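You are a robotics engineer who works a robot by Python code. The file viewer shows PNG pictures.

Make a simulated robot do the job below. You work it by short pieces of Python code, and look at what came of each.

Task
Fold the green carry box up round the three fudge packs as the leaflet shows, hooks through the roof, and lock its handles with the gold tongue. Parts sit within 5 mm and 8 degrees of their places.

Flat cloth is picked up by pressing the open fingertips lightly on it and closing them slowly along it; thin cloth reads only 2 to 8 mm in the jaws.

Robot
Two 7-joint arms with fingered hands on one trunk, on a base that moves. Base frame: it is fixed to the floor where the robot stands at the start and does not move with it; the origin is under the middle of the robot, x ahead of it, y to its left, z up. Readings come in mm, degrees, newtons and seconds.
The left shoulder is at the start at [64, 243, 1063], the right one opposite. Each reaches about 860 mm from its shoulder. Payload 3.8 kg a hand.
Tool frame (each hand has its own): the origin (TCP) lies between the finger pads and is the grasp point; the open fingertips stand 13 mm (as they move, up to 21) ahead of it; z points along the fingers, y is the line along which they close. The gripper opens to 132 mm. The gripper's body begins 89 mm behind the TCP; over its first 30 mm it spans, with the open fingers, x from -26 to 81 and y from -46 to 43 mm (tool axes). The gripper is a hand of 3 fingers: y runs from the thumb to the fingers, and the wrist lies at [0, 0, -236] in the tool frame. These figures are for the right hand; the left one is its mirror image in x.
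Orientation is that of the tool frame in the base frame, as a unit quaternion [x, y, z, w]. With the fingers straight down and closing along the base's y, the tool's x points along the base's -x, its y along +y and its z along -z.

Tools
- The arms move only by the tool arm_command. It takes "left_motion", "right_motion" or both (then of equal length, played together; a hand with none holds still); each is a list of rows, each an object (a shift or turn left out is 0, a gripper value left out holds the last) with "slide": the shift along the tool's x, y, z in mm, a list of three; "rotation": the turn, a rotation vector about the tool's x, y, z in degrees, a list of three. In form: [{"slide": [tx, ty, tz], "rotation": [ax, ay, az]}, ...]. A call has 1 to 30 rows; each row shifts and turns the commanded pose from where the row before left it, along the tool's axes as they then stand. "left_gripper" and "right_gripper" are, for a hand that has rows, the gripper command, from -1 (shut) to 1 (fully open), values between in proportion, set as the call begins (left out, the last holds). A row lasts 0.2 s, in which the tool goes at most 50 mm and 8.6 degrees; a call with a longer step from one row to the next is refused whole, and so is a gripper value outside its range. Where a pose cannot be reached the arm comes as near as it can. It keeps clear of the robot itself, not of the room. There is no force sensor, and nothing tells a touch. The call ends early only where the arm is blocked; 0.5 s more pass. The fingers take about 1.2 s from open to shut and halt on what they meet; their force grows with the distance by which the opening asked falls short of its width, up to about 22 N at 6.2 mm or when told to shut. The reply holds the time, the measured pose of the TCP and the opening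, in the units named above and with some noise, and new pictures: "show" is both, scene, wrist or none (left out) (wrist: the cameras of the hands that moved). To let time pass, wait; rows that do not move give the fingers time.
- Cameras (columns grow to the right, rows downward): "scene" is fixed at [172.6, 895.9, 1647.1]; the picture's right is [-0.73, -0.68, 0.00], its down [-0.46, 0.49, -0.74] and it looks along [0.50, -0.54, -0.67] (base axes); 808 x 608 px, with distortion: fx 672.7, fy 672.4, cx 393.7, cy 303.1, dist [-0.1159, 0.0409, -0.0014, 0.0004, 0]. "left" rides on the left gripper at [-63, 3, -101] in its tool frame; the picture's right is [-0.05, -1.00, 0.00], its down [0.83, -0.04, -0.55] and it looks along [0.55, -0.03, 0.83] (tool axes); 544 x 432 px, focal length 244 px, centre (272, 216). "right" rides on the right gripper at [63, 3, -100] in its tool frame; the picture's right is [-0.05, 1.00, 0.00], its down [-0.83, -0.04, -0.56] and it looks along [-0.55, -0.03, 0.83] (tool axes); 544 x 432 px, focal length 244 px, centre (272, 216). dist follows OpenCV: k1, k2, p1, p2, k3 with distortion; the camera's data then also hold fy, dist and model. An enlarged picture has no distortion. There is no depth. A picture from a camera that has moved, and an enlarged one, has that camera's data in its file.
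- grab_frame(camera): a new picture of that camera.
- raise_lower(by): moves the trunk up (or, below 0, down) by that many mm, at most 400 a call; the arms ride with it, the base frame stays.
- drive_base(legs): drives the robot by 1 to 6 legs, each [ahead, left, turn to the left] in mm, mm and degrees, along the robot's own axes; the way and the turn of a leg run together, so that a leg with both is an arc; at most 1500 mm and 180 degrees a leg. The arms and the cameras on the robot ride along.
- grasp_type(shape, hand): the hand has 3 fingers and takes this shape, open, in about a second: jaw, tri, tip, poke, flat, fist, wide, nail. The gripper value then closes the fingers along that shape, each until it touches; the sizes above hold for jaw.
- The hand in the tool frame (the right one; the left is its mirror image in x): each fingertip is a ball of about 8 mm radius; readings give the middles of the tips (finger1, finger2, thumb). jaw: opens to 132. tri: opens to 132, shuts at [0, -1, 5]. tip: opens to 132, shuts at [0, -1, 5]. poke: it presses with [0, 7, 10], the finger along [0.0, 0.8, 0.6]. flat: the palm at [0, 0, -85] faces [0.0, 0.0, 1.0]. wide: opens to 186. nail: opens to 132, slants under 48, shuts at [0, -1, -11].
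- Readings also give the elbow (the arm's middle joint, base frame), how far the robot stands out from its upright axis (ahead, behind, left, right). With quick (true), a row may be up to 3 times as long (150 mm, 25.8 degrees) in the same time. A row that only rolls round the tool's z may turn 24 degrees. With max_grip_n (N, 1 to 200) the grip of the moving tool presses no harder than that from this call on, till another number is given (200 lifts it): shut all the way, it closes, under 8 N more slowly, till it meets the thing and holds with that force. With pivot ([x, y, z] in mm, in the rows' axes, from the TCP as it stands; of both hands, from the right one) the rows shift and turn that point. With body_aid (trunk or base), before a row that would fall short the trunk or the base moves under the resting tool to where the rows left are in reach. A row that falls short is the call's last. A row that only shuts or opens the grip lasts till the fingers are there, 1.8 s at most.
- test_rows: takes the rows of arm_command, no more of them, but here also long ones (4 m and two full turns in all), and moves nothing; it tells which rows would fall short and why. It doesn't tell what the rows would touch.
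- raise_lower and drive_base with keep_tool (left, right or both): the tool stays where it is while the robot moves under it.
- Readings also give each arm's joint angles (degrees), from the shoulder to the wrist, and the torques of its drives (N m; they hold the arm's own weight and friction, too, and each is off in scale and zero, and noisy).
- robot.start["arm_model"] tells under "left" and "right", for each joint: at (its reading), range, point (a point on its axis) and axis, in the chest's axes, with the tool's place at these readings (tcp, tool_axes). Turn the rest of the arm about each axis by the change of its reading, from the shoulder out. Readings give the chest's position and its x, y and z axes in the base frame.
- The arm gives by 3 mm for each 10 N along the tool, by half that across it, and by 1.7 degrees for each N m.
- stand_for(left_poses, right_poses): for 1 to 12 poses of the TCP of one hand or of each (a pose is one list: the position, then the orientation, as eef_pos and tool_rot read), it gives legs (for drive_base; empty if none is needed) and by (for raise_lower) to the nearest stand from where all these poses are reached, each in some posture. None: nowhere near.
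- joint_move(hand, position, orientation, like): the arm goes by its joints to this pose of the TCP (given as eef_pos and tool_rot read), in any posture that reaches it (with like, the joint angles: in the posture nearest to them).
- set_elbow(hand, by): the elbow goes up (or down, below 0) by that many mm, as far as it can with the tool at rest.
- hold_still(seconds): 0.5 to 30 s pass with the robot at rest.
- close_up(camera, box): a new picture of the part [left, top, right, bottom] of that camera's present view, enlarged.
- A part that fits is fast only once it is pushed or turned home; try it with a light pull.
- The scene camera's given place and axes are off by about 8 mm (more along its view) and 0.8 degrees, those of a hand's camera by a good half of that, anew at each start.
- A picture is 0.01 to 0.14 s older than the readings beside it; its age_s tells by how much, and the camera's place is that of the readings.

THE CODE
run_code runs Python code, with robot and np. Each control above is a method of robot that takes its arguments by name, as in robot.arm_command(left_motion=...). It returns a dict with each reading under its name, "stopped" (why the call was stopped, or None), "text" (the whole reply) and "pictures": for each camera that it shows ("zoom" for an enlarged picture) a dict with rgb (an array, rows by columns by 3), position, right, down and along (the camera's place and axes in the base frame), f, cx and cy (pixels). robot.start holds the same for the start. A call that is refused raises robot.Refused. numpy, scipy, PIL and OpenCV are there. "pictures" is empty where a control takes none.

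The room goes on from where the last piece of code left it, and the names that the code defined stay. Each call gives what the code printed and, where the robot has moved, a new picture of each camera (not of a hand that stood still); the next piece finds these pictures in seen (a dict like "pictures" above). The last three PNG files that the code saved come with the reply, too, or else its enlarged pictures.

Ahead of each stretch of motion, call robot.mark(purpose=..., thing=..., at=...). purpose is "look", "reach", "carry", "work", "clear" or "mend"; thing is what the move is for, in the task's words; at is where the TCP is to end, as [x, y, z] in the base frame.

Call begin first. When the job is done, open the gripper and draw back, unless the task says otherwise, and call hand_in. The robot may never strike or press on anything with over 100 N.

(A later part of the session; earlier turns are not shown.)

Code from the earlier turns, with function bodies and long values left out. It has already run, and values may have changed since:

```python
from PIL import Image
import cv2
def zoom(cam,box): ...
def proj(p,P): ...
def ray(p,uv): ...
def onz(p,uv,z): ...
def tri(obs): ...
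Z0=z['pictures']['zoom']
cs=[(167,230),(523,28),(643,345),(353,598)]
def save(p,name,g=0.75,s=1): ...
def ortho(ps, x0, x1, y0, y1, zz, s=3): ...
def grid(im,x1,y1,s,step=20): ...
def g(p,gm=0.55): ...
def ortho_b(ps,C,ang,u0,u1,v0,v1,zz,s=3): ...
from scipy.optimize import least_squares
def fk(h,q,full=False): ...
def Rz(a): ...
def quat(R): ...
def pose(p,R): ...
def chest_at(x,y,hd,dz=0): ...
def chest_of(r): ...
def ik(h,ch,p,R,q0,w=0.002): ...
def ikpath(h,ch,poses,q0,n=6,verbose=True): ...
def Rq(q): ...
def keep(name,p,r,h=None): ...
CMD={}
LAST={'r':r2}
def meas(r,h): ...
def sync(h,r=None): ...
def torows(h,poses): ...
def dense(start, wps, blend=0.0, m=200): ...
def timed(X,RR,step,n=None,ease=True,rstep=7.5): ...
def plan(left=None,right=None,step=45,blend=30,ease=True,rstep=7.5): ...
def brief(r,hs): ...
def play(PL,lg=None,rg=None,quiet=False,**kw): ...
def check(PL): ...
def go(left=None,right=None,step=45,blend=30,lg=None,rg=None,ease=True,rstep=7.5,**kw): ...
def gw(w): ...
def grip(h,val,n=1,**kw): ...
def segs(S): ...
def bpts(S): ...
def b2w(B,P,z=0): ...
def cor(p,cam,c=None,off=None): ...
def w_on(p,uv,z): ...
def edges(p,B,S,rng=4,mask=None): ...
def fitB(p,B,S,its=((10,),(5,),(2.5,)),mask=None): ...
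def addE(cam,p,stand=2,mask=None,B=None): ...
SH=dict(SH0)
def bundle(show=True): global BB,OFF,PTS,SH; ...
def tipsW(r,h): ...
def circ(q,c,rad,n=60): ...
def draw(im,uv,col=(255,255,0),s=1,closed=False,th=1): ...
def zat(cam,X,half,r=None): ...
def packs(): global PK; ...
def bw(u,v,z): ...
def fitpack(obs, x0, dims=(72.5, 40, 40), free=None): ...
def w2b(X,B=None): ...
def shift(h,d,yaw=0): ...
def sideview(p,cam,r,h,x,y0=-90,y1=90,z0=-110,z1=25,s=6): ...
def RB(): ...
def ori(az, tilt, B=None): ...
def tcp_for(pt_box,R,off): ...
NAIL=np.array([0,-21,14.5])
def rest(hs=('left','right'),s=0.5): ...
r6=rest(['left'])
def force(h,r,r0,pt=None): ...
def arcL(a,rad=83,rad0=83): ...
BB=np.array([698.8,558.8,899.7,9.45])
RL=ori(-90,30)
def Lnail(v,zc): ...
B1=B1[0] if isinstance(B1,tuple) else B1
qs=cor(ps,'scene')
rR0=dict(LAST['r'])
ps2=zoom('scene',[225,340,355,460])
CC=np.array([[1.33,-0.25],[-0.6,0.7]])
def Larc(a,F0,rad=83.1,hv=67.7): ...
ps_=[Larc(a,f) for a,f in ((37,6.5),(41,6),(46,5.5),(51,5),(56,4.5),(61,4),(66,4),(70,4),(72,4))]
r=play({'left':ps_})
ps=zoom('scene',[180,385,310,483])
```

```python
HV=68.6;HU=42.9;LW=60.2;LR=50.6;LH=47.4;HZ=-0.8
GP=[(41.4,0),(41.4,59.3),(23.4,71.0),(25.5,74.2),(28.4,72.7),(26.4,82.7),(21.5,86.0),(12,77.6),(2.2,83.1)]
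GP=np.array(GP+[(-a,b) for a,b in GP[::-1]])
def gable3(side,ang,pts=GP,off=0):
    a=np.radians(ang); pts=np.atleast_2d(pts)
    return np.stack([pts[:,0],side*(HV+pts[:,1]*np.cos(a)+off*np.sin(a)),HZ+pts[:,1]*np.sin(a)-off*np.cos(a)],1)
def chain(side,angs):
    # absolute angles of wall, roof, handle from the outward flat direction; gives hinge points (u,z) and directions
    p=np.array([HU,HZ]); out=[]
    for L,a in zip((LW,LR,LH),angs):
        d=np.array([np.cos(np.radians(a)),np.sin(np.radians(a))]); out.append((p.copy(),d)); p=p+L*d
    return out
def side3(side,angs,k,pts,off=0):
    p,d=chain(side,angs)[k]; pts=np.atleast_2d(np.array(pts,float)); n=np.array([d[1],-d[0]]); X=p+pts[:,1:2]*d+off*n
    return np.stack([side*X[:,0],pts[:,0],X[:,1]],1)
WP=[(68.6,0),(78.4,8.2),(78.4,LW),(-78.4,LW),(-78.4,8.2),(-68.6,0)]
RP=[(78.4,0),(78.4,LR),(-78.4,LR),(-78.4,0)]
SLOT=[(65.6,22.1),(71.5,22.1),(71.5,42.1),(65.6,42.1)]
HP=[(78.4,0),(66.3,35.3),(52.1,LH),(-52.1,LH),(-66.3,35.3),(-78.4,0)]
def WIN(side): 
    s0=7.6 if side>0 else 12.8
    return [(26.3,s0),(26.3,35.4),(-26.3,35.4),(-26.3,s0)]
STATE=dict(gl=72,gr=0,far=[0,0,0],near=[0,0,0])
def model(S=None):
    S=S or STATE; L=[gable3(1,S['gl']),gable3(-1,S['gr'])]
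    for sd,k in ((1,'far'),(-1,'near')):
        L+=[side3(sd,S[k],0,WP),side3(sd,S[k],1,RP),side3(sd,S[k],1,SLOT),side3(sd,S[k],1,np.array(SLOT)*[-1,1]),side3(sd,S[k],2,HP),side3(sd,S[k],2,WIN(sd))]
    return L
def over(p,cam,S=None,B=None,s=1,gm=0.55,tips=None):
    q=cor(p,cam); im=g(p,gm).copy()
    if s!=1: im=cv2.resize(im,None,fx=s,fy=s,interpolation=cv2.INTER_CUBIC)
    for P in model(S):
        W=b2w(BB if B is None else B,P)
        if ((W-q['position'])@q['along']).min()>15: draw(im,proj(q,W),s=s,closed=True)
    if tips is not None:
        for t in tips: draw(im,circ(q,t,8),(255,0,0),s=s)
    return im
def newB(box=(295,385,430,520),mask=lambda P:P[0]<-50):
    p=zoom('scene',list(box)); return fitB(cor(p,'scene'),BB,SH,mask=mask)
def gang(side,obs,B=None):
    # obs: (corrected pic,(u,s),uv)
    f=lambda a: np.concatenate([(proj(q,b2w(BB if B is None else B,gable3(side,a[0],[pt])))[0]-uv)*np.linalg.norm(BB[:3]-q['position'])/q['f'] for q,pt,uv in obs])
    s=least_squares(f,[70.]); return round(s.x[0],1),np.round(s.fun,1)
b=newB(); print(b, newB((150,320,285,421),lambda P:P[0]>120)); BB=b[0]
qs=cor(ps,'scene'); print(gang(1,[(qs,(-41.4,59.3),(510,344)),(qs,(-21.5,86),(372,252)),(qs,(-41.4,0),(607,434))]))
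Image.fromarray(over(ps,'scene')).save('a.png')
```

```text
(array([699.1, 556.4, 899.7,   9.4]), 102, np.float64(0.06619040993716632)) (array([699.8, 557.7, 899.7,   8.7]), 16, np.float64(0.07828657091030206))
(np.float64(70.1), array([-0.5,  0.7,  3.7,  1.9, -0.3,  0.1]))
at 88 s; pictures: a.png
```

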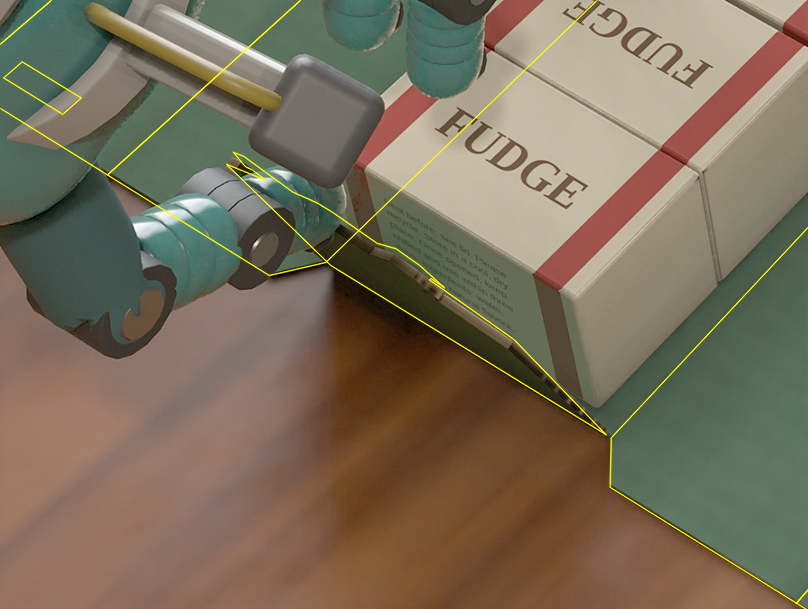

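```python
p0=CMD['left'][0]
r=go(left=[(p0+RB()@[0,4,8],RL),(p0+RB()@[0,22,10],ori(-90,40))],step=10,blend=4)
pl=zoom('left',[160,80,420,286]); ps=zoom('scene',[180,385,310,483])
Image.fromarray(over(ps,'scene',dict(STATE,gl=60))).save('a.png'); Image.fromarray(over(pl,'left',dict(STATE,gl=60))).save('b.png')
```

```text
left pos [ 680.5  662.6 1009.7] err [-1.3  1.5  0.1] rerr [ 0.1 -0.1 -0. ] w 22.8 elbow [418.2, 985.1, 1130.6] q [108.0, 74.6, -61.9, 94.9, 124.2, -69.6, -41.0]
   tips [[-12.6, 19.8, 5.4], [12.2, 19.3, 4.9], [-0.3, -20.0, 4.1]] tq [12.86, 5.24, 7.22, -0.31, 0.4, 0.5, 0.01]
at 89 s; pictures: scene, left, a.png, b.png
```

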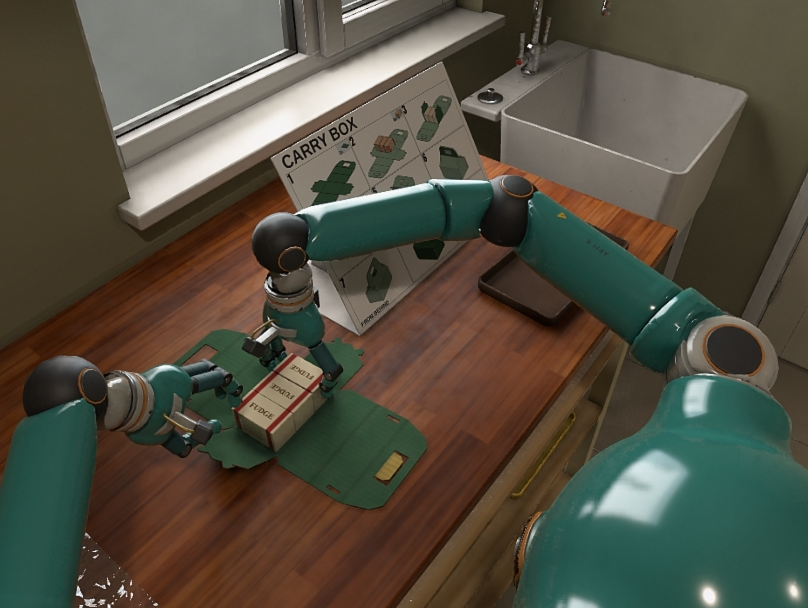

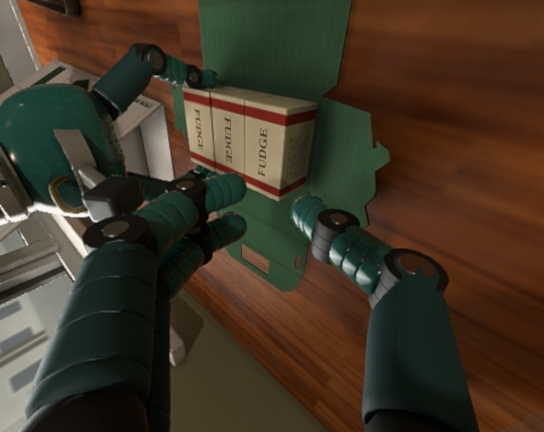

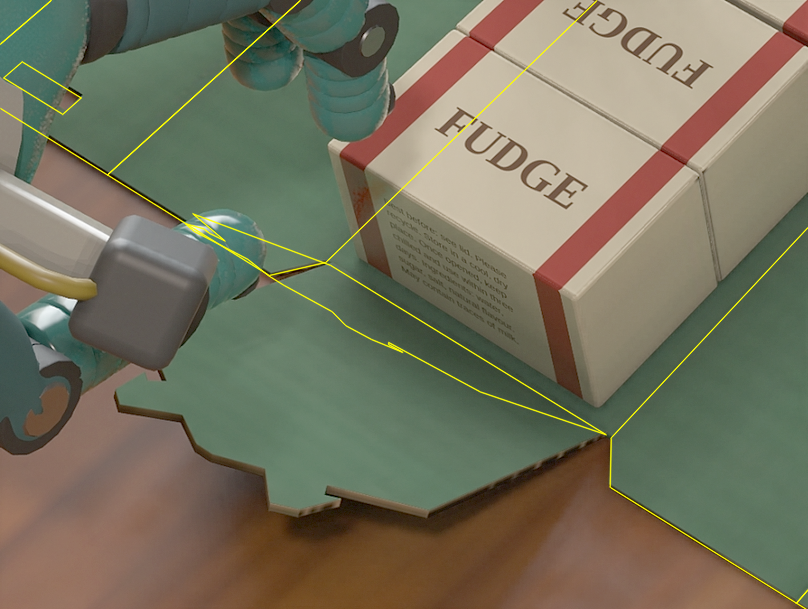

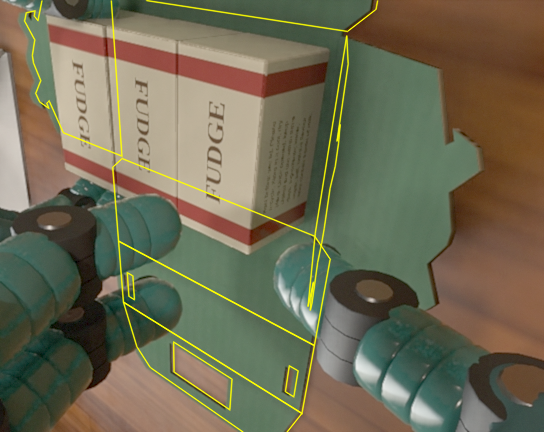

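```python
qs=cor(ps,'scene'); print(gang(1,[(qs,(-41.4,59.3),(428,513)),(qs,(-21.5,86),(269,506)),(qs,(21.5,86),(116,403))]))
t=robot.hold_still(seconds=5); LAST['r']=t
ps=zoom('scene',[180,385,310,483]); save(ps,'a.png',0.55)
ps2=zoom('scene',[225,340,355,460]); save(ps2,'b.png')
```

```text
(np.float64(33.2), array([-0.1, -0.2, -0.2, -0.5,  0.4,  0.6]))
at 94 s; pictures: scene, a.png, b.png
```

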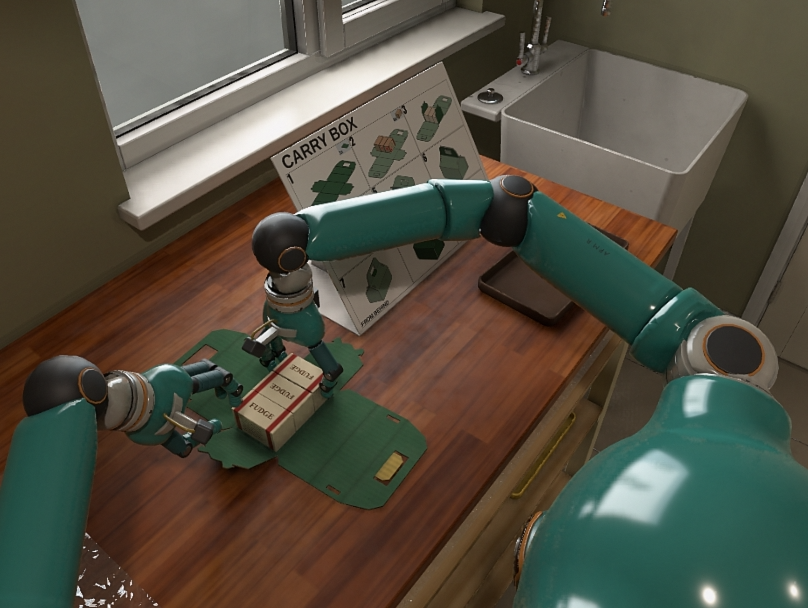

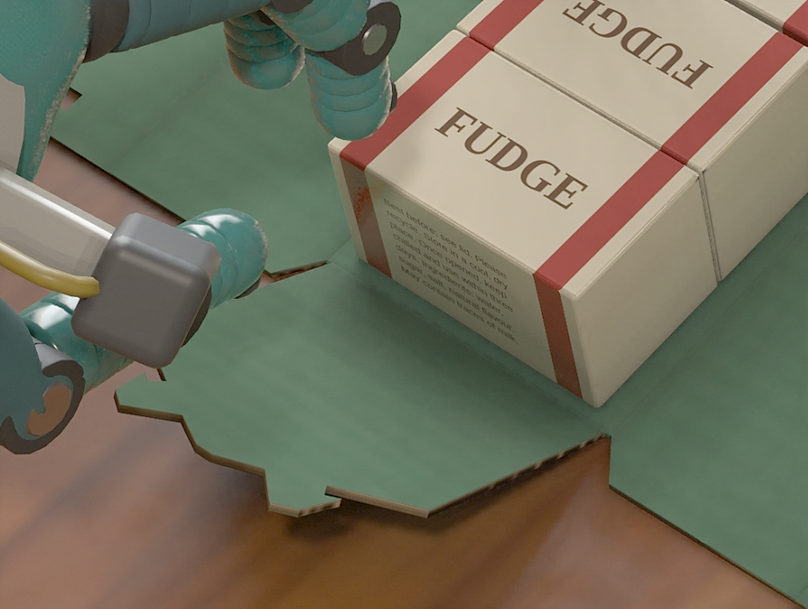

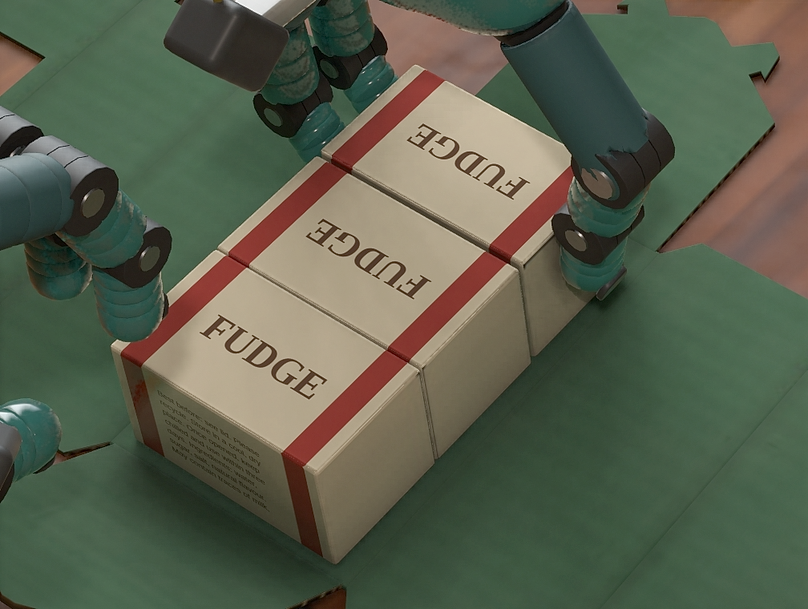

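```python
qs=cor(ps2,'scene')
print([w2b(onz(qs,uv,BB[2]+41)) for uv in [(309,474),(112,343),(420,371),(519,268),(417,65),(322,150)]])
TH=np.array([-0.3,-20,4.1]); R55=ori(-90,55)
def ballG(a,s=70,side=1,u=0): return gable3(side,a,[(u,s)],8.8)[0]
wp=[(tcp_for((0,155,80),ori(-90,48),TH),ori(-90,48)),(tcp_for((0,166,45),R55,TH),R55),(tcp_for((0,155,27),R55,TH),R55)]+[(tcp_for(ballG(a),R55,TH),R55) for a in (30,40,50,60,70,80,88)]
PL=plan(left=wp,step=16,blend=7); t=check(PL)
if 'every row' in t:
    r=play(PL)
    print([w2b(t) for t in tipsW(r,'left')],force('left',r,r6,TH))
    pl=zoom('left',[160,80,420,286]); ps=zoom('scene',[190,365,320,463])
    Image.fromarray(over(ps,'scene',dict(STATE,gl=88))).save('a.png'); Image.fromarray(over(pl,'left',dict(STATE,gl=88))).save('b.png')
```

```text
[array([-35.1,  66.2,  41. ]), array([37.3, 63. , 41. ]), array([-37.5,  24.8,  41. ]), array([-37.2, -17.1,  41. ]), array([ 35., -60.,  41.]), array([ 36.1, -20. ,  41. ])]
14 rows: every row is in reach
left fingertips at the last pose, as now bent (base frame): [[678.0, 611.0, 1000.0], [702.0, 614.0, 1000.0], [686.0, 635.0, 969.0]]
left pos [690.  627.5 987.7] err [2.2 0.3 0.4] rerr [0.3 0.  0.1] w 22.8 elbow [417.1, 990.4, 1091.9] q [98.4, 73.7, -59.6, 97.0, 132.1, -54.9, -49.9]
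   tips [[-12.6, 19.8, 5.4], [12.2, 19.3, 4.9], [-0.3, -20.0, 4.1]] tq [13.84, 6.37, 7.67, 0.33, 0.46, 0.59, 0.03]
[array([-10.1,  55.8, 101. ]), array([ 14.7,  56.5, 100.9]), array([ 2.2, 79.8, 69.3])] [ 0.5  0.6 -1.4]
at 97 s; pictures: scene, left, a.png, b.png
```

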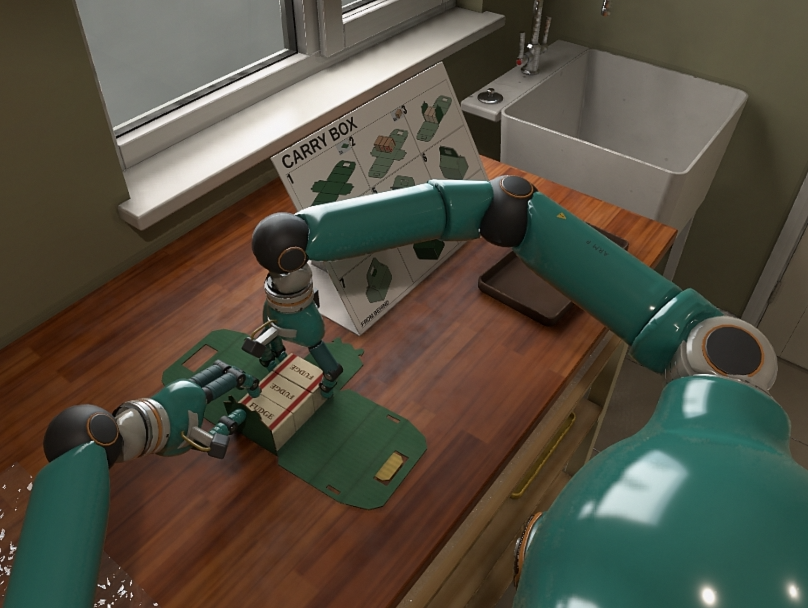

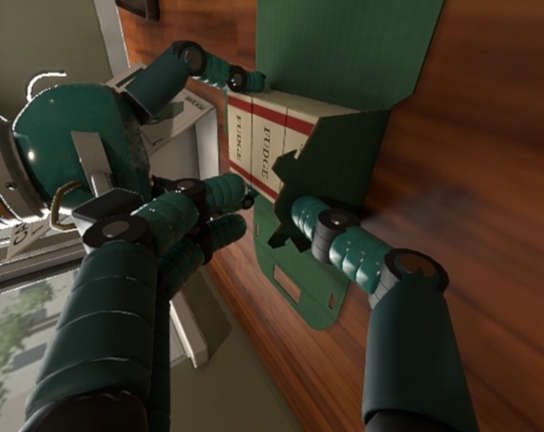

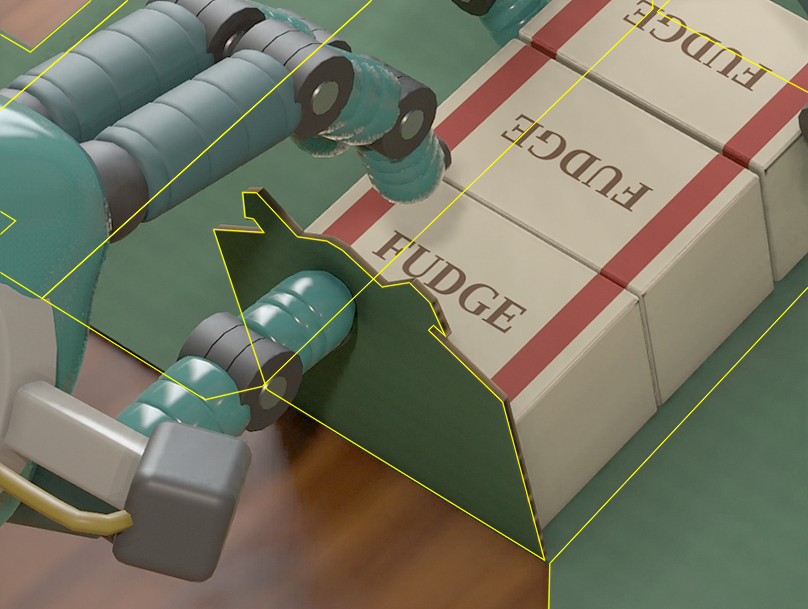

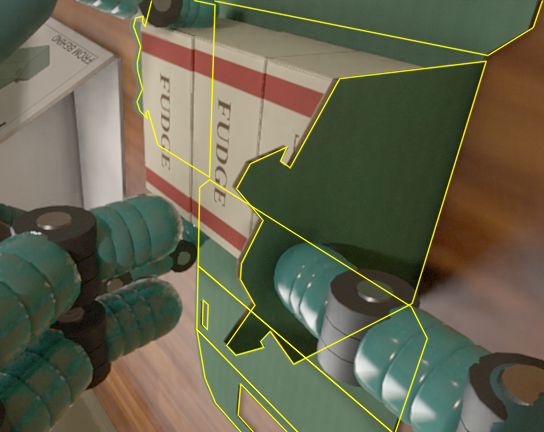

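```python
r=go(right=[shift('right',(0,0,5.0)),shift('right',(0.3,-3.4,5.0),-0.6)],step=2.5,blend=0)
r=play({'left':[(tcp_for(ballG(a),R55,TH),R55) for a in (90,92,94,95.5,97,97.5)]})
print([w2b(t) for t in tipsW(r,'left')],force('left',r,r6,TH))
pl=zoom('left',[160,80,420,286]); ps=zoom('scene',[215,340,355,465])
b=newB(); print(b); BB=b[0]
Image.fromarray(over(ps,'scene',dict(STATE,gl=97))).save('a.png'); Image.fromarray(over(pl,'left',dict(STATE,gl=97))).save('b.png')
```

```text
right pos [708.4 518.  931.8] err [0.6 1.1 1.3] rerr [ 0.1  0.1 -0.1] w 66.7 elbow [572.2, 251.4, 1141.0] q [122.1, 41.1, -75.2, 77.1, 99.2, -94.4, 60.0]
   tips [[11.8, 40.4, 4.4], [-12.7, 40.3, 4.8], [0.2, -45.0, 4.7]] tq [14.78, 4.93, 4.88, -1.96, -0.31, -0.12, -0.01]
left pos [690.  617.7 988.7] err [0.3 2.  0.5] rerr [0.4 0.1 0.2] w 22.7 elbow [422.8, 988.3, 1094.0] q [99.3, 72.5, -60.0, 97.2, 130.8, -54.3, -48.1]
   tips [[-12.6, 19.8, 5.4], [12.2, 19.3, 4.9], [0.2, -21.1, 4.8]] tq [14.2, 4.12, 7.58, 0.66, 0.76, 0.79, 0.0]
[array([-11.6,  46.1, 102. ]), array([ 13.2,  46.8, 101.9]), array([ 1.1, 70.3, 69. ])] [ 0.5  4.1 -0.6]
(array([699.7, 555.7, 899.7,   9.1]), 102, np.float64(0.05642792708407729))
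at 100 s; pictures: scene, left, a.png, b.png
```

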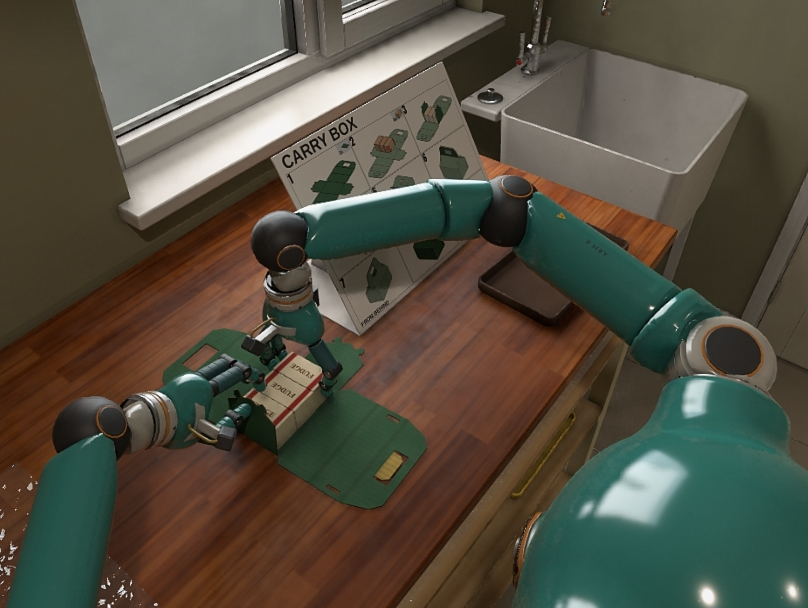

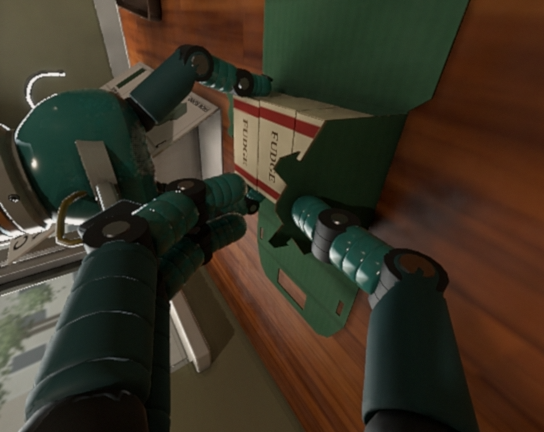

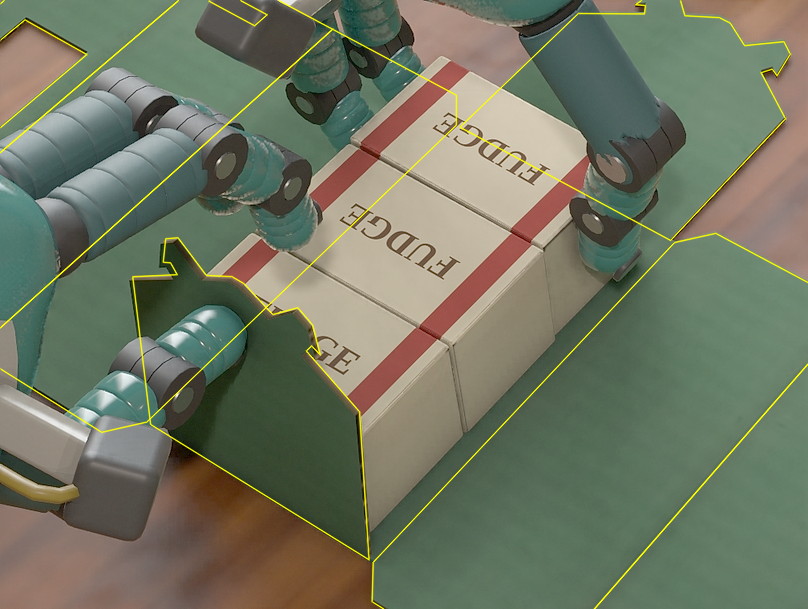

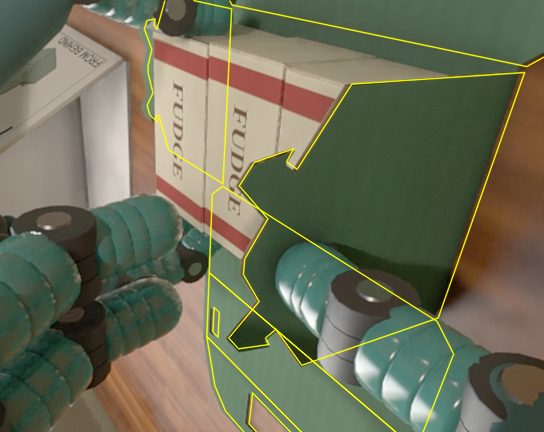

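```python
qs=cor(ps,'scene')
print([w2b(onz(qs,uv,BB[2]+41)) for uv in [(452,345),(542,251),(444,56),(352,142),(252,234)]],[w2b(onz(qs,uv,BB[2])) for uv in [(465,431),(554,340)]])
q0=cor(Z0,'scene'); LA=onz(q0,cs[3],BB[2]-1.6); LB=onz(q0,cs[2],BB[2]-1.6); e1=(LB-LA)/np.linalg.norm(LB-LA)
d=ray(q0,cs[0]); t=((LA-q0['position'])@e1)/(d@e1); LC=q0['position']+d*t
e2=(LC-LA)/np.linalg.norm(LC-LA); LN=np.cross(e1,e2); LN*=-np.sign(LN[0])
print(w2b(LA),w2b(LB),w2b(LC),np.round(LN,3).tolist(), w2b(onz(q0,(174,497),BB[2])))
def leafdist(X):
    d=X-LA; a=np.clip(d@e1,0,np.linalg.norm(LB-LA)); b=np.clip(d@e2,0,np.linalg.norm(LC-LA)); return np.linalg.norm(d-a*e1-b*e2)
def handsph(h,w=22):
    sx=1 if h=='right' else -1; t=w/2+9; f=w/2+8; k=w/97
    S=[((0,-t,4),9),((0,-(23+37*k),-12-3*k),11),((0,-(42+20*k),-38-12*k),14),((0,-34,-92),14),((0,0,-115),40),((0,-22,-112),28),((0,22,-112),28),((0,0,-160),36),((0,0,-236),45),((68*sx,3,-108),19)]
    for x in (12,-12): S+=[((x,f,5),8),((x,25+39*k,-8-8*k),11),((x,41+20*k,-37-13*k),12),((x,30,-90),12)]
    return S
def clear(h,p,R,w=22): return round(min(leafdist(p+R@np.array(c,float))-rad for c,rad in handsph(h,w)),1)
NR=np.array([0,-21,14.5])
for az in (90,80,70,60):
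    for tl in (20,30):
        R=ori(az,tl); print(az,tl,[clear('right',tcp_for((u,v,z_),R,NR),R) for u,v,z_ in ((0,-159,-1),(0,-152,-1),(-22,-162,-1),(0,-127,58))])
```

```text
[array([-37.4,  21.4,  41. ]), array([-36.9, -18.6,  41. ]), array([ 35.8, -61.5,  41. ]), array([ 35.8, -19.9,  41. ]), array([36.2, 22.5, 41. ])] [array([-36. ,  20.8,   0. ]), array([-36.6, -18.9,   0. ])]
[   0.5 -176.8   -1.6] [ -29.7 -595.2   -1.6] [ 152.3 -187.8  260.6] [-0.862, -0.075, 0.502] [ 190.4 -188.5    0. ]
90 20 [np.float64(0.7), np.float64(2.4), np.float64(18.8), np.float64(38.9)]
90 30 [np.float64(-1.4), np.float64(-0.7), np.float64(17.4), np.float64(34.0)]
80 20 [np.float64(3.6), np.float64(5.1), np.float64(19.2), np.float64(44.4)]
80 30 [np.float64(2.1), np.float64(2.7), np.float64(18.5), np.float64(41.3)]
70 20 [np.float64(6.4), np.float64(7.9), np.float64(19.6), np.float64(47.2)]
70 30 [np.float64(5.4), np.float64(6.1), np.float64(19.2), np.float64(44.5)]
60 20 [np.float64(8.3), np.float64(10.9), np.float64(20.0), np.float64(50.1)]
60 30 [np.float64(7.1), np.float64(9.5), np.float64(19.9), np.float64(48.0)]
at 100 s; pictures: none, as the robot has not moved
```

```python
r=go(right=[shift('right',(0,-2.6,0.3))],step=1.5,blend=0,quiet=True)
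robot.mark(purpose='clear',thing='third fudge pack and left gable',at=list(CMD['right'][0]+[0,0,55]))
r=grip('right',gw(92))
R40=ori(-90,40)
wl=[(tcp_for(ballG(a,s),R,TH),R) for a,s,R in ((88,70,R55),(75,73,R55),(62,80,ori(-90,50)),(54,92,ori(-90,45)),(56,108,R40))]
pR=CMD['right'][0]; RR=CMD['right'][1]
r=go(left=wl,right=[(pR+[0,0,35],RR),(pR+RB()@[-8,-15,58],Rz(15)@RR)],step=14,blend=8)
ps=zoom('scene',[180,345,360,480]); b=newB(); print(b); BB=b[0]
Image.fromarray(over(ps,'scene',dict(STATE,gl=55))).save('a.png')
```

```text
right pos [707.1 512.6 932.1] err [-1.1 -1.7  1.3] rerr [ 0.1  0.1 -0.1] w 90.4 elbow [569.2, 250.2, 1142.1] q [121.9, 41.8, -75.1, 77.7, 99.2, -94.4, 59.9]
   tips [[11.5, 53.8, 4.6], [-11.9, 52.7, 5.7], [0.1, -55.2, 4.7]] tq [16.57, 3.71, 5.28, -0.97, 0.13, 0.09, 0.01]
left pos [678.8 676.6 999.4] err [-1.6 -1.2 -0.1] rerr [-0.1  0.1 -0. ] w 21.5 elbow [411.8, 993.2, 1129.1] q [106.6, 76.3, -62.6, 95.0, 125.4, -69.2, -43.8]
   tips [[-12.6, 19.8, 5.4], [12.2, 19.3, 4.9], [-0.5, -21.4, 5.6]] tq [12.6, 5.18, 7.23, -0.48, 0.39, 0.44, -0.04]
right pos [702.6 499.2 988.8] err [-0.1  1.   0. ] rerr [ 0.3 -0.  -0.2] w 90.4 elbow [561.0, 237.1, 1163.9] q [124.9, 44.3, -71.2, 77.6, 101.4, -100.3, 44.4]
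   tips [[11.5, 53.8, 4.6], [-11.9, 52.7, 5.7], [0.1, -55.2, 4.7]] tq [15.83, 3.54, 5.72, -2.01, 0.13, 0.09, -0.01]
(array([699.9, 553.1, 899.7,   9.2]), 102, np.float64(0.06285984825871083))
at 104 s; pictures: scene, right, left, a.png
```

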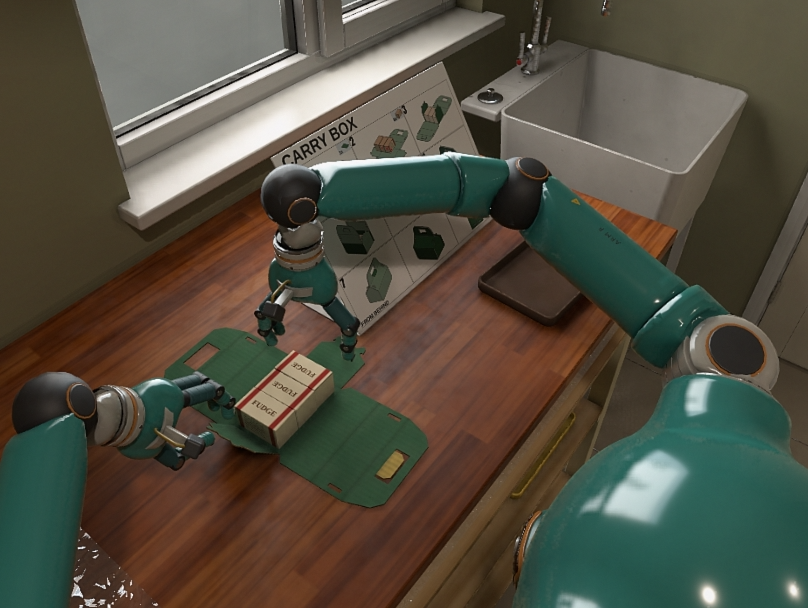

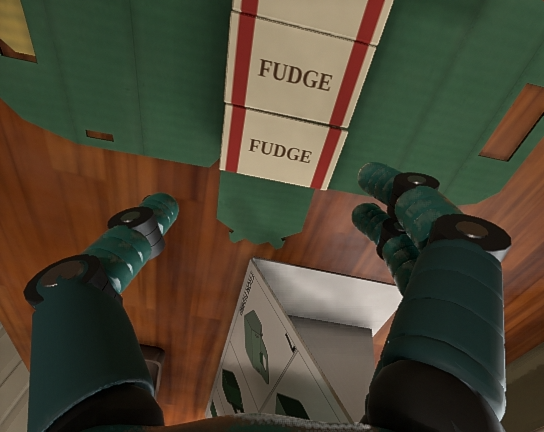

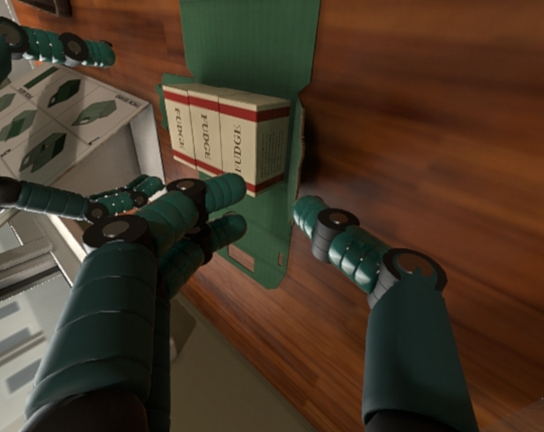

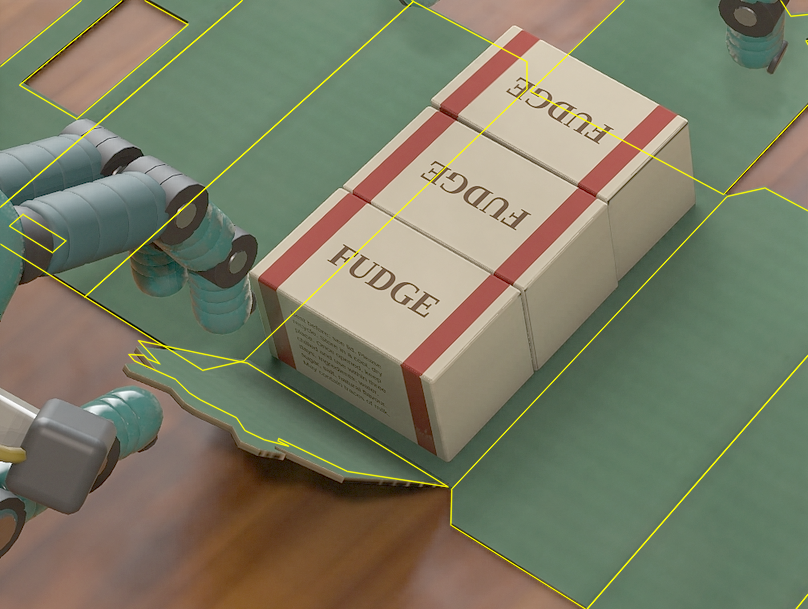

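```python
qs=cor(ps,'scene'); print(gang(1,[(qs,(-41.4,59.3),(343,480)),(qs,(21.5,86),(124,368))])); STATE['gl']=52
print([w2b(onz(qs,uv,BB[2]+41)) for uv in [(430,380),(250,270),(522,289),(343,187),(606,200),(432,104),(689,120),(516,25)]])
RRt=ori(85,30); pRt=tcp_for((-11.5,-157,8),RRt,NR)
RLp=ori(-90,0); pLp=bw(-2,24,41+13+12)
PL=plan(right=[(tcp_for((-25,-150,55),ori(70,22),NR),ori(70,22)),(pRt+[0,0,14],RRt),(pRt,RRt)],left=[(bw(0,95,118),ori(-90,25)),(bw(-2,40,110),ori(-90,5)),(pLp+[0,0,12],RLp),(pLp,RLp)],step=25,blend=15)
t=check(PL); print([clear('right',p,R,w) for (p,R),w in zip(PL['right'],[90,80,65,50,35]+[22]*30)])
```

```text
(np.float64(52.7), array([ 0. , -0.5,  1.4,  1.1]))
[array([-35.9,  62.4,  41. ]), array([37. , 61.8, 41. ]), array([-36.7,  21.5,  41. ]), array([35.9, 21.6, 41. ]), array([-35.9, -19.8,  41. ]), array([ 35.8, -20. ,  41. ]), array([-37.2, -60.3,  41. ]), array([ 35.9, -61.7,  41. ])]
13 rows: every row is in reach
left fingertips at the last pose, as now bent (base frame): [[685.0, 556.0, 961.0], [709.0, 559.0, 961.0], [691.0, 597.0, 961.0]]
right fingertips at the last pose, as now bent (base frame): [[696.0, 454.0, 953.0], [720.0, 455.0, 952.0], [715.0, 360.0, 900.0]]
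[np.float64(114.7), np.float64(109.5), np.float64(101.4), np.float64(90.2), np.float64(80.8), np.float64(73.1), np.float64(65.3), np.float64(58.3), np.float64(52.0), np.float64(40.5), np.float64(28.1), np.float64(18.6), np.float64(14.9)]
at 104 s; pictures: scene
```

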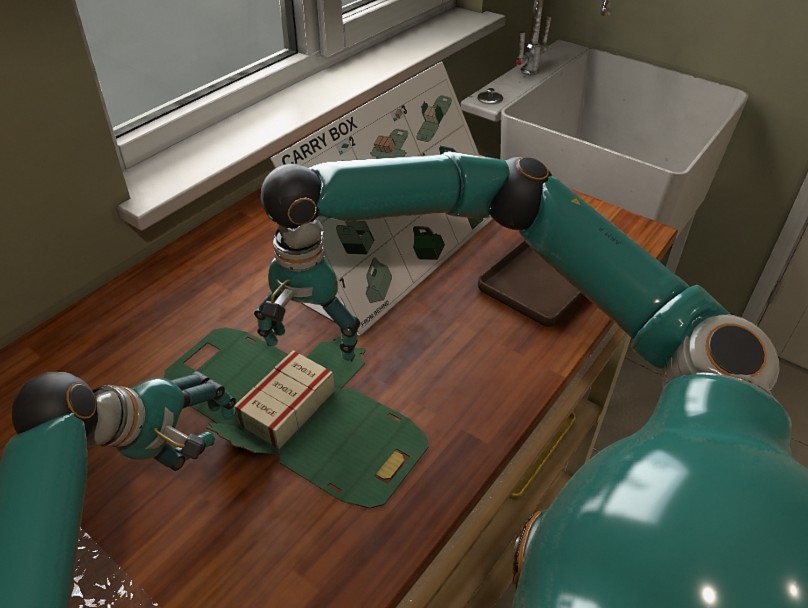

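```python
pLp=bw(-1,1,64)
PL=plan(right=[(tcp_for((-25,-150,55),ori(70,22),NR),ori(70,22)),(pRt+[0,0,14],RRt),(pRt,RRt)],left=[(bw(0,95,122),ori(-90,25)),(bw(-2,30,115),ori(-90,5)),(pLp+[0,0,15],RLp),(pLp,RLp)],step=25,blend=15)
robot.mark(purpose='reach',thing='right gable of the carry box',at=list(pRt))
r=play(PL,lg=gw(44),rg=gw(22)); r7=r
print([w2b(t) for t in tipsW(r,'left')],[w2b(t) for t in tipsW(r,'right')])
pr=zoom('right',[170,110,370,269]); ps=zoom('scene',[300,305,400,380])
Image.fromarray(over(ps,'scene',tips=tipsW(r,'right'))).save('a.png'); Image.fromarray(over(pr,'right',tips=tipsW(r,'right'))).save('b.png')
```

```text
left pos [698.6 554.5 963.4] err [-0.1  0.6 -0.3] rerr [-0.1 -0.1  0. ] w 44.3 elbow [517.3, 789.8, 1177.2] q [130.1, 38.5, -81.6, 73.3, 106.5, -92.7, -22.4]
   tips [[-12.2, 29.6, 5.4], [11.9, 29.9, 5.2], [-0.4, -30.9, 3.8]] tq [16.38, 4.41, 6.3, -1.37, 0.01, 0.05, 0.0]
right pos [711.7 406.2 930.9] err [-1.  -0.9  0.1] rerr [ 0.  -0.  -0.1] w 22.0 elbow [514.1, 79.9, 1085.0] q [99.0, 69.7, -56.3, 92.5, 112.1, -77.5, -43.9]
   tips [[12.0, 19.6, 4.8], [-11.9, 18.9, 4.8], [-0.5, -20.8, 4.1]] tq [13.1, 6.25, 6.6, 0.01, 0.47, 0.52, 0.0]
[array([-13.2, -28. ,  58.3]), array([ 10.9, -28.3,  58.6]), array([-1.4, 32.5, 59.8])] [array([ -21.9, -126.5,   36.9]), array([   1.8, -129.2,   36.5]), array([ -12.6, -162.8,   17.2])]
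at 107 s; pictures: scene, right, left, a.png, b.png
```

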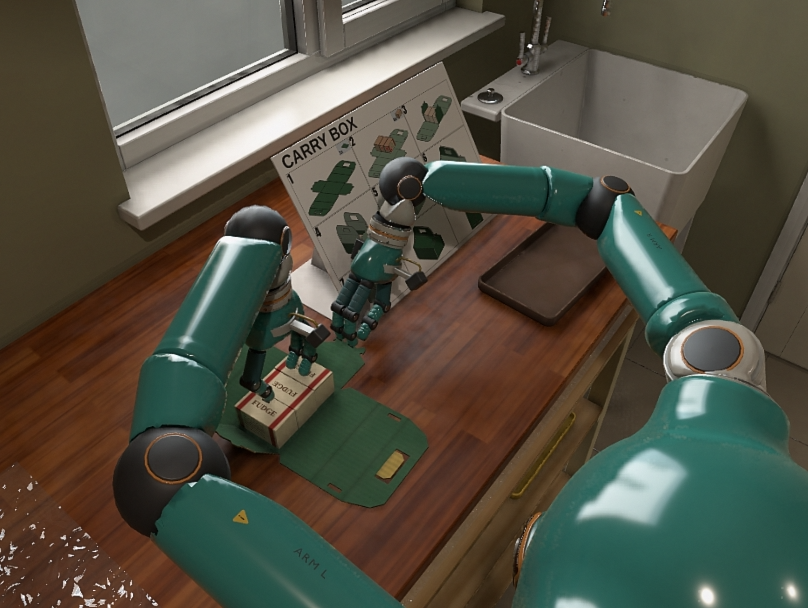

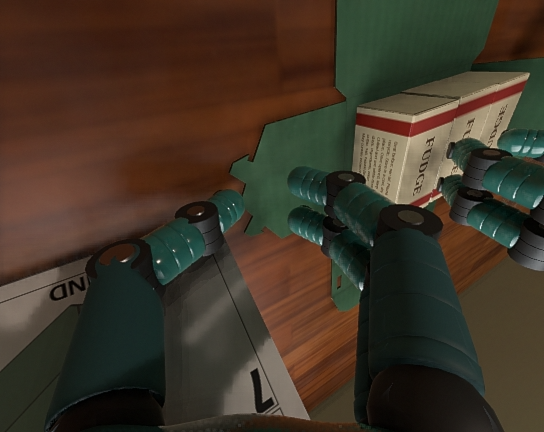

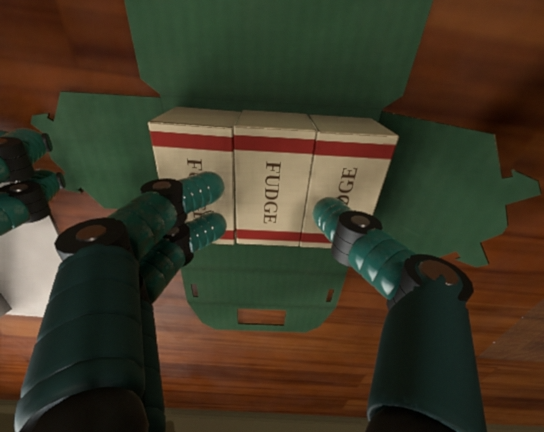

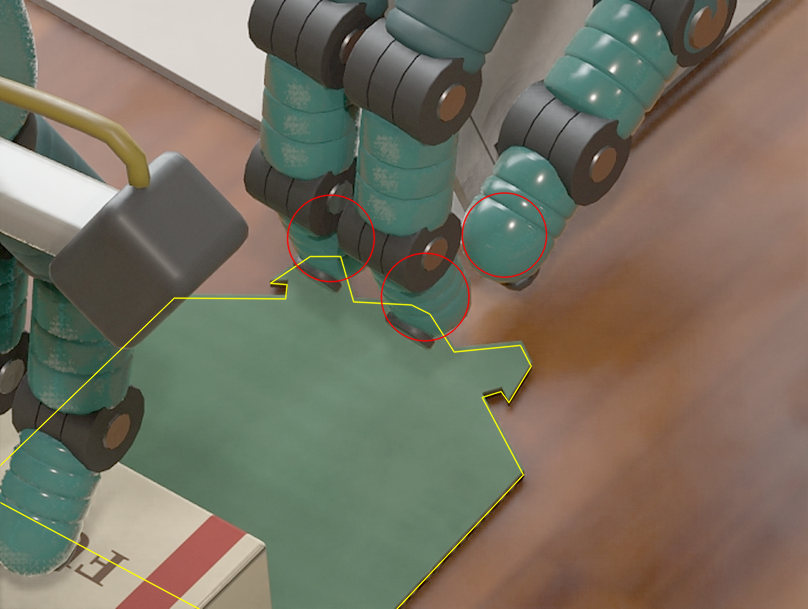

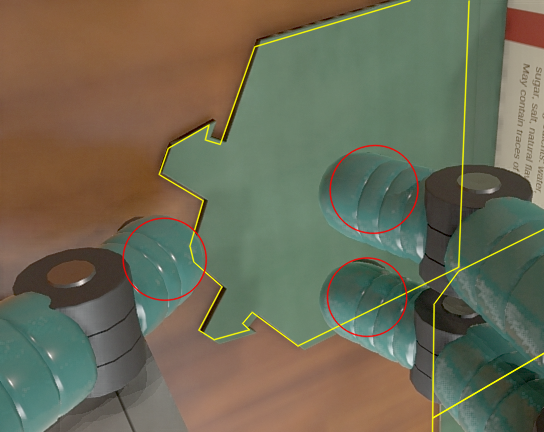

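```python
robot.mark(purpose='work',thing='right gable of the carry box',at=list(tcp_for((-11,-70,82),RRt,NR)))
r=go(left=[shift('left',(0,1.5,-14))],right=[shift('right',(1.5,0.5,-10))],step=4,blend=0)
print(force('left',r,r7),force('right',r,r7,NR),[w2b(t) for t in tipsW(r,'right')])
r=grip('left',gw(50))
print(force('left',r,r7))
pl=zoom('left',[130,80,410,302]); ps=zoom('scene',[215,335,365,460])
```

```text
left pos [698.  555.3 957.3] err [-0.5 -0.1  7.6] rerr [-0.2 -0.2  0. ] w 45.4 elbow [518.3, 795.3, 1172.9] q [129.2, 38.7, -81.6, 74.0, 105.7, -92.0, -22.2]
   tips [[-12.2, 29.6, 5.4], [11.9, 29.9, 5.2], [-0.4, -30.9, 3.8]] tq [9.61, 1.35, 1.54, 0.36, 0.58, -0.37, -0.04]
right pos [712.1 406.9 922.7] err [-2.  -1.   1.9] rerr [ 0.   0.  -0.4] w 22.0 elbow [511.3, 79.7, 1082.8] q [98.1, 69.3, -56.5, 92.4, 111.4, -76.7, -44.2]
   tips [[12.0, 19.6, 4.8], [-11.9, 18.9, 4.8], [-0.3, -19.2, 4.5]] tq [12.59, 3.95, 5.33, -0.05, 0.2, 0.38, 0.0]
[ 2.7 -0.7 14.4] [-0.7 -1.2  3.7] [array([ -21.3, -125.8,   28.7]), array([   2.4, -128.7,   28.3]), array([ -12.3, -160.6,    9.5])]
left pos [697.3 554.5 956.9] err [-1.2 -0.9  7.2] rerr [-0.2 -0.2  0. ] w 51.2 elbow [518.3, 795.3, 1172.9] q [129.3, 38.7, -81.6, 74.1, 105.8, -92.1, -22.2]
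   tips [[-11.9, 32.6, 5.0], [12.0, 33.4, 4.6], [0.0, -34.9, 3.8]] tq [9.5, 1.92, 1.69, -0.35, -0.04, -0.03, -0.06]
[-0.2 -0.3 14.5]
at 110 s; pictures: scene, right, left, 234_zoom.png, 235_zoom.png
```

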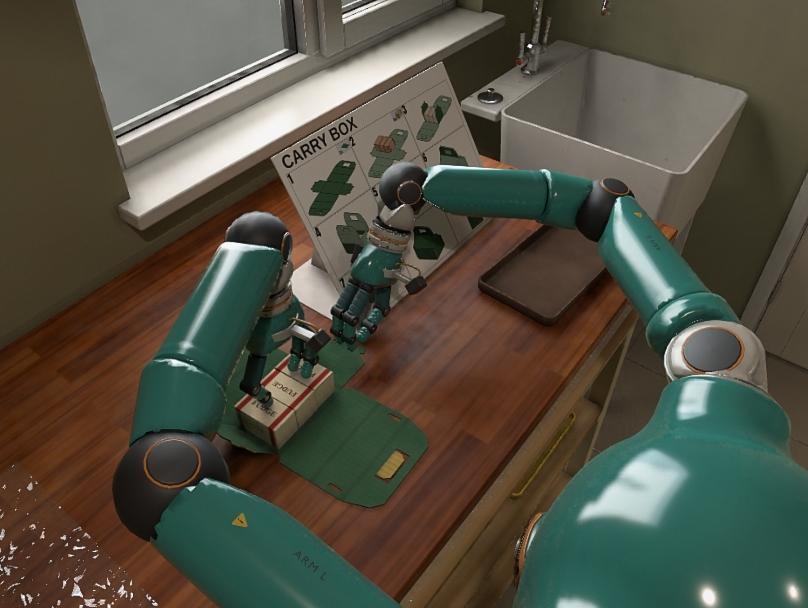

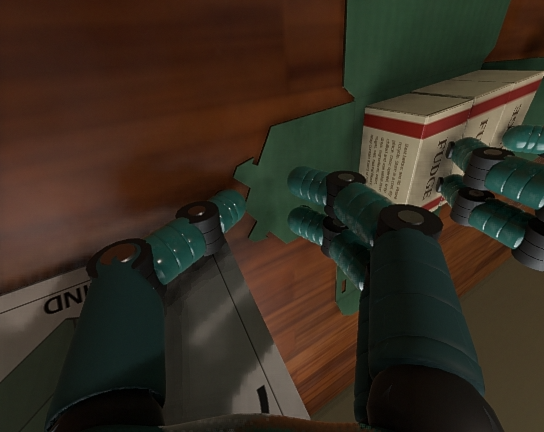

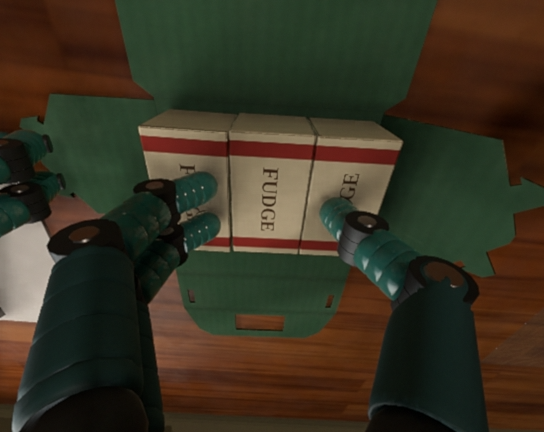

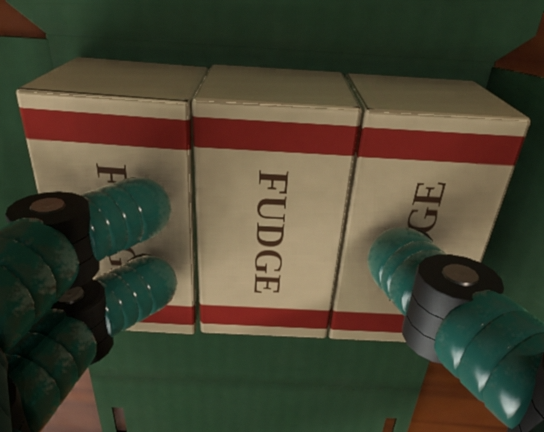

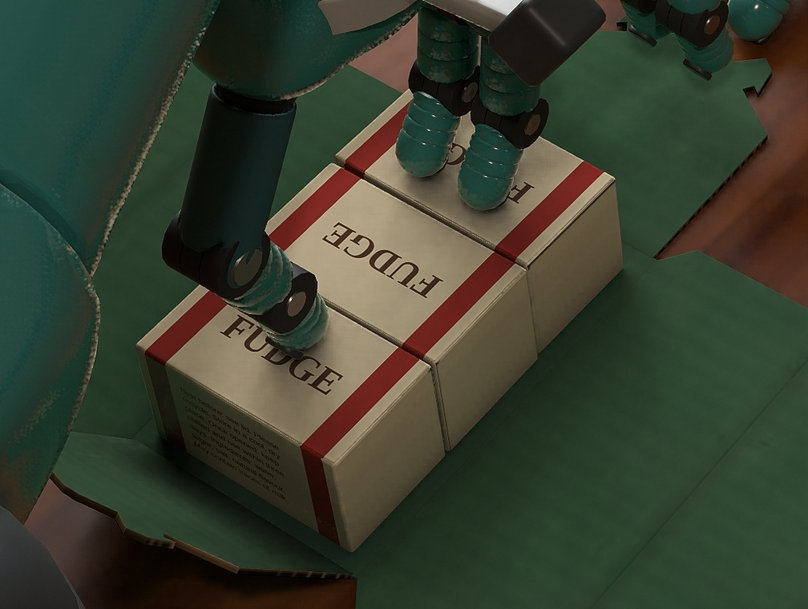

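```python
r=go(right=[shift('right',(0.5,15,0.3))],step=3,blend=0)
print(force('right',r,r7,NR),[w2b(t) for t in tipsW(r,'right')], w2b(CMD['right'][0]+RRt@NR))
pr=zoom('right',[170,110,370,269]); ps=zoom('scene',[310,310,390,370]); print(newB())
Image.fromarray(over(ps,'scene')).save('a.png'); Image.fromarray(over(pr,'right')).save('b.png')
```

```text
right pos [711.4 419.3 924.8] err [-0.8 -3.5  3.7] rerr [-0.1 -0.2 -0.3] w 24.6 elbow [516.2, 85.9, 1078.6] q [99.0, 67.8, -56.7, 92.6, 110.4, -76.5, -42.3]
   tips [[12.0, 19.6, 4.8], [-11.9, 18.9, 4.8], [0.5, -21.0, 3.9]] tq [11.24, 3.25, 4.14, 0.47, 0.6, 0.49, 0.06]
[-0.2 -3.4  6.5] [array([ -20.1, -113.5,   30.7]), array([   3.6, -116.3,   30.4]), array([ -11.9, -150. ,   11.2])] [  -9.5 -141.5   -1.7]
(array([699.8, 553.1, 899.7,   9.2]), 102, np.float64(0.06353742276071017))
at 112 s; pictures: scene, right, a.png, b.png
```

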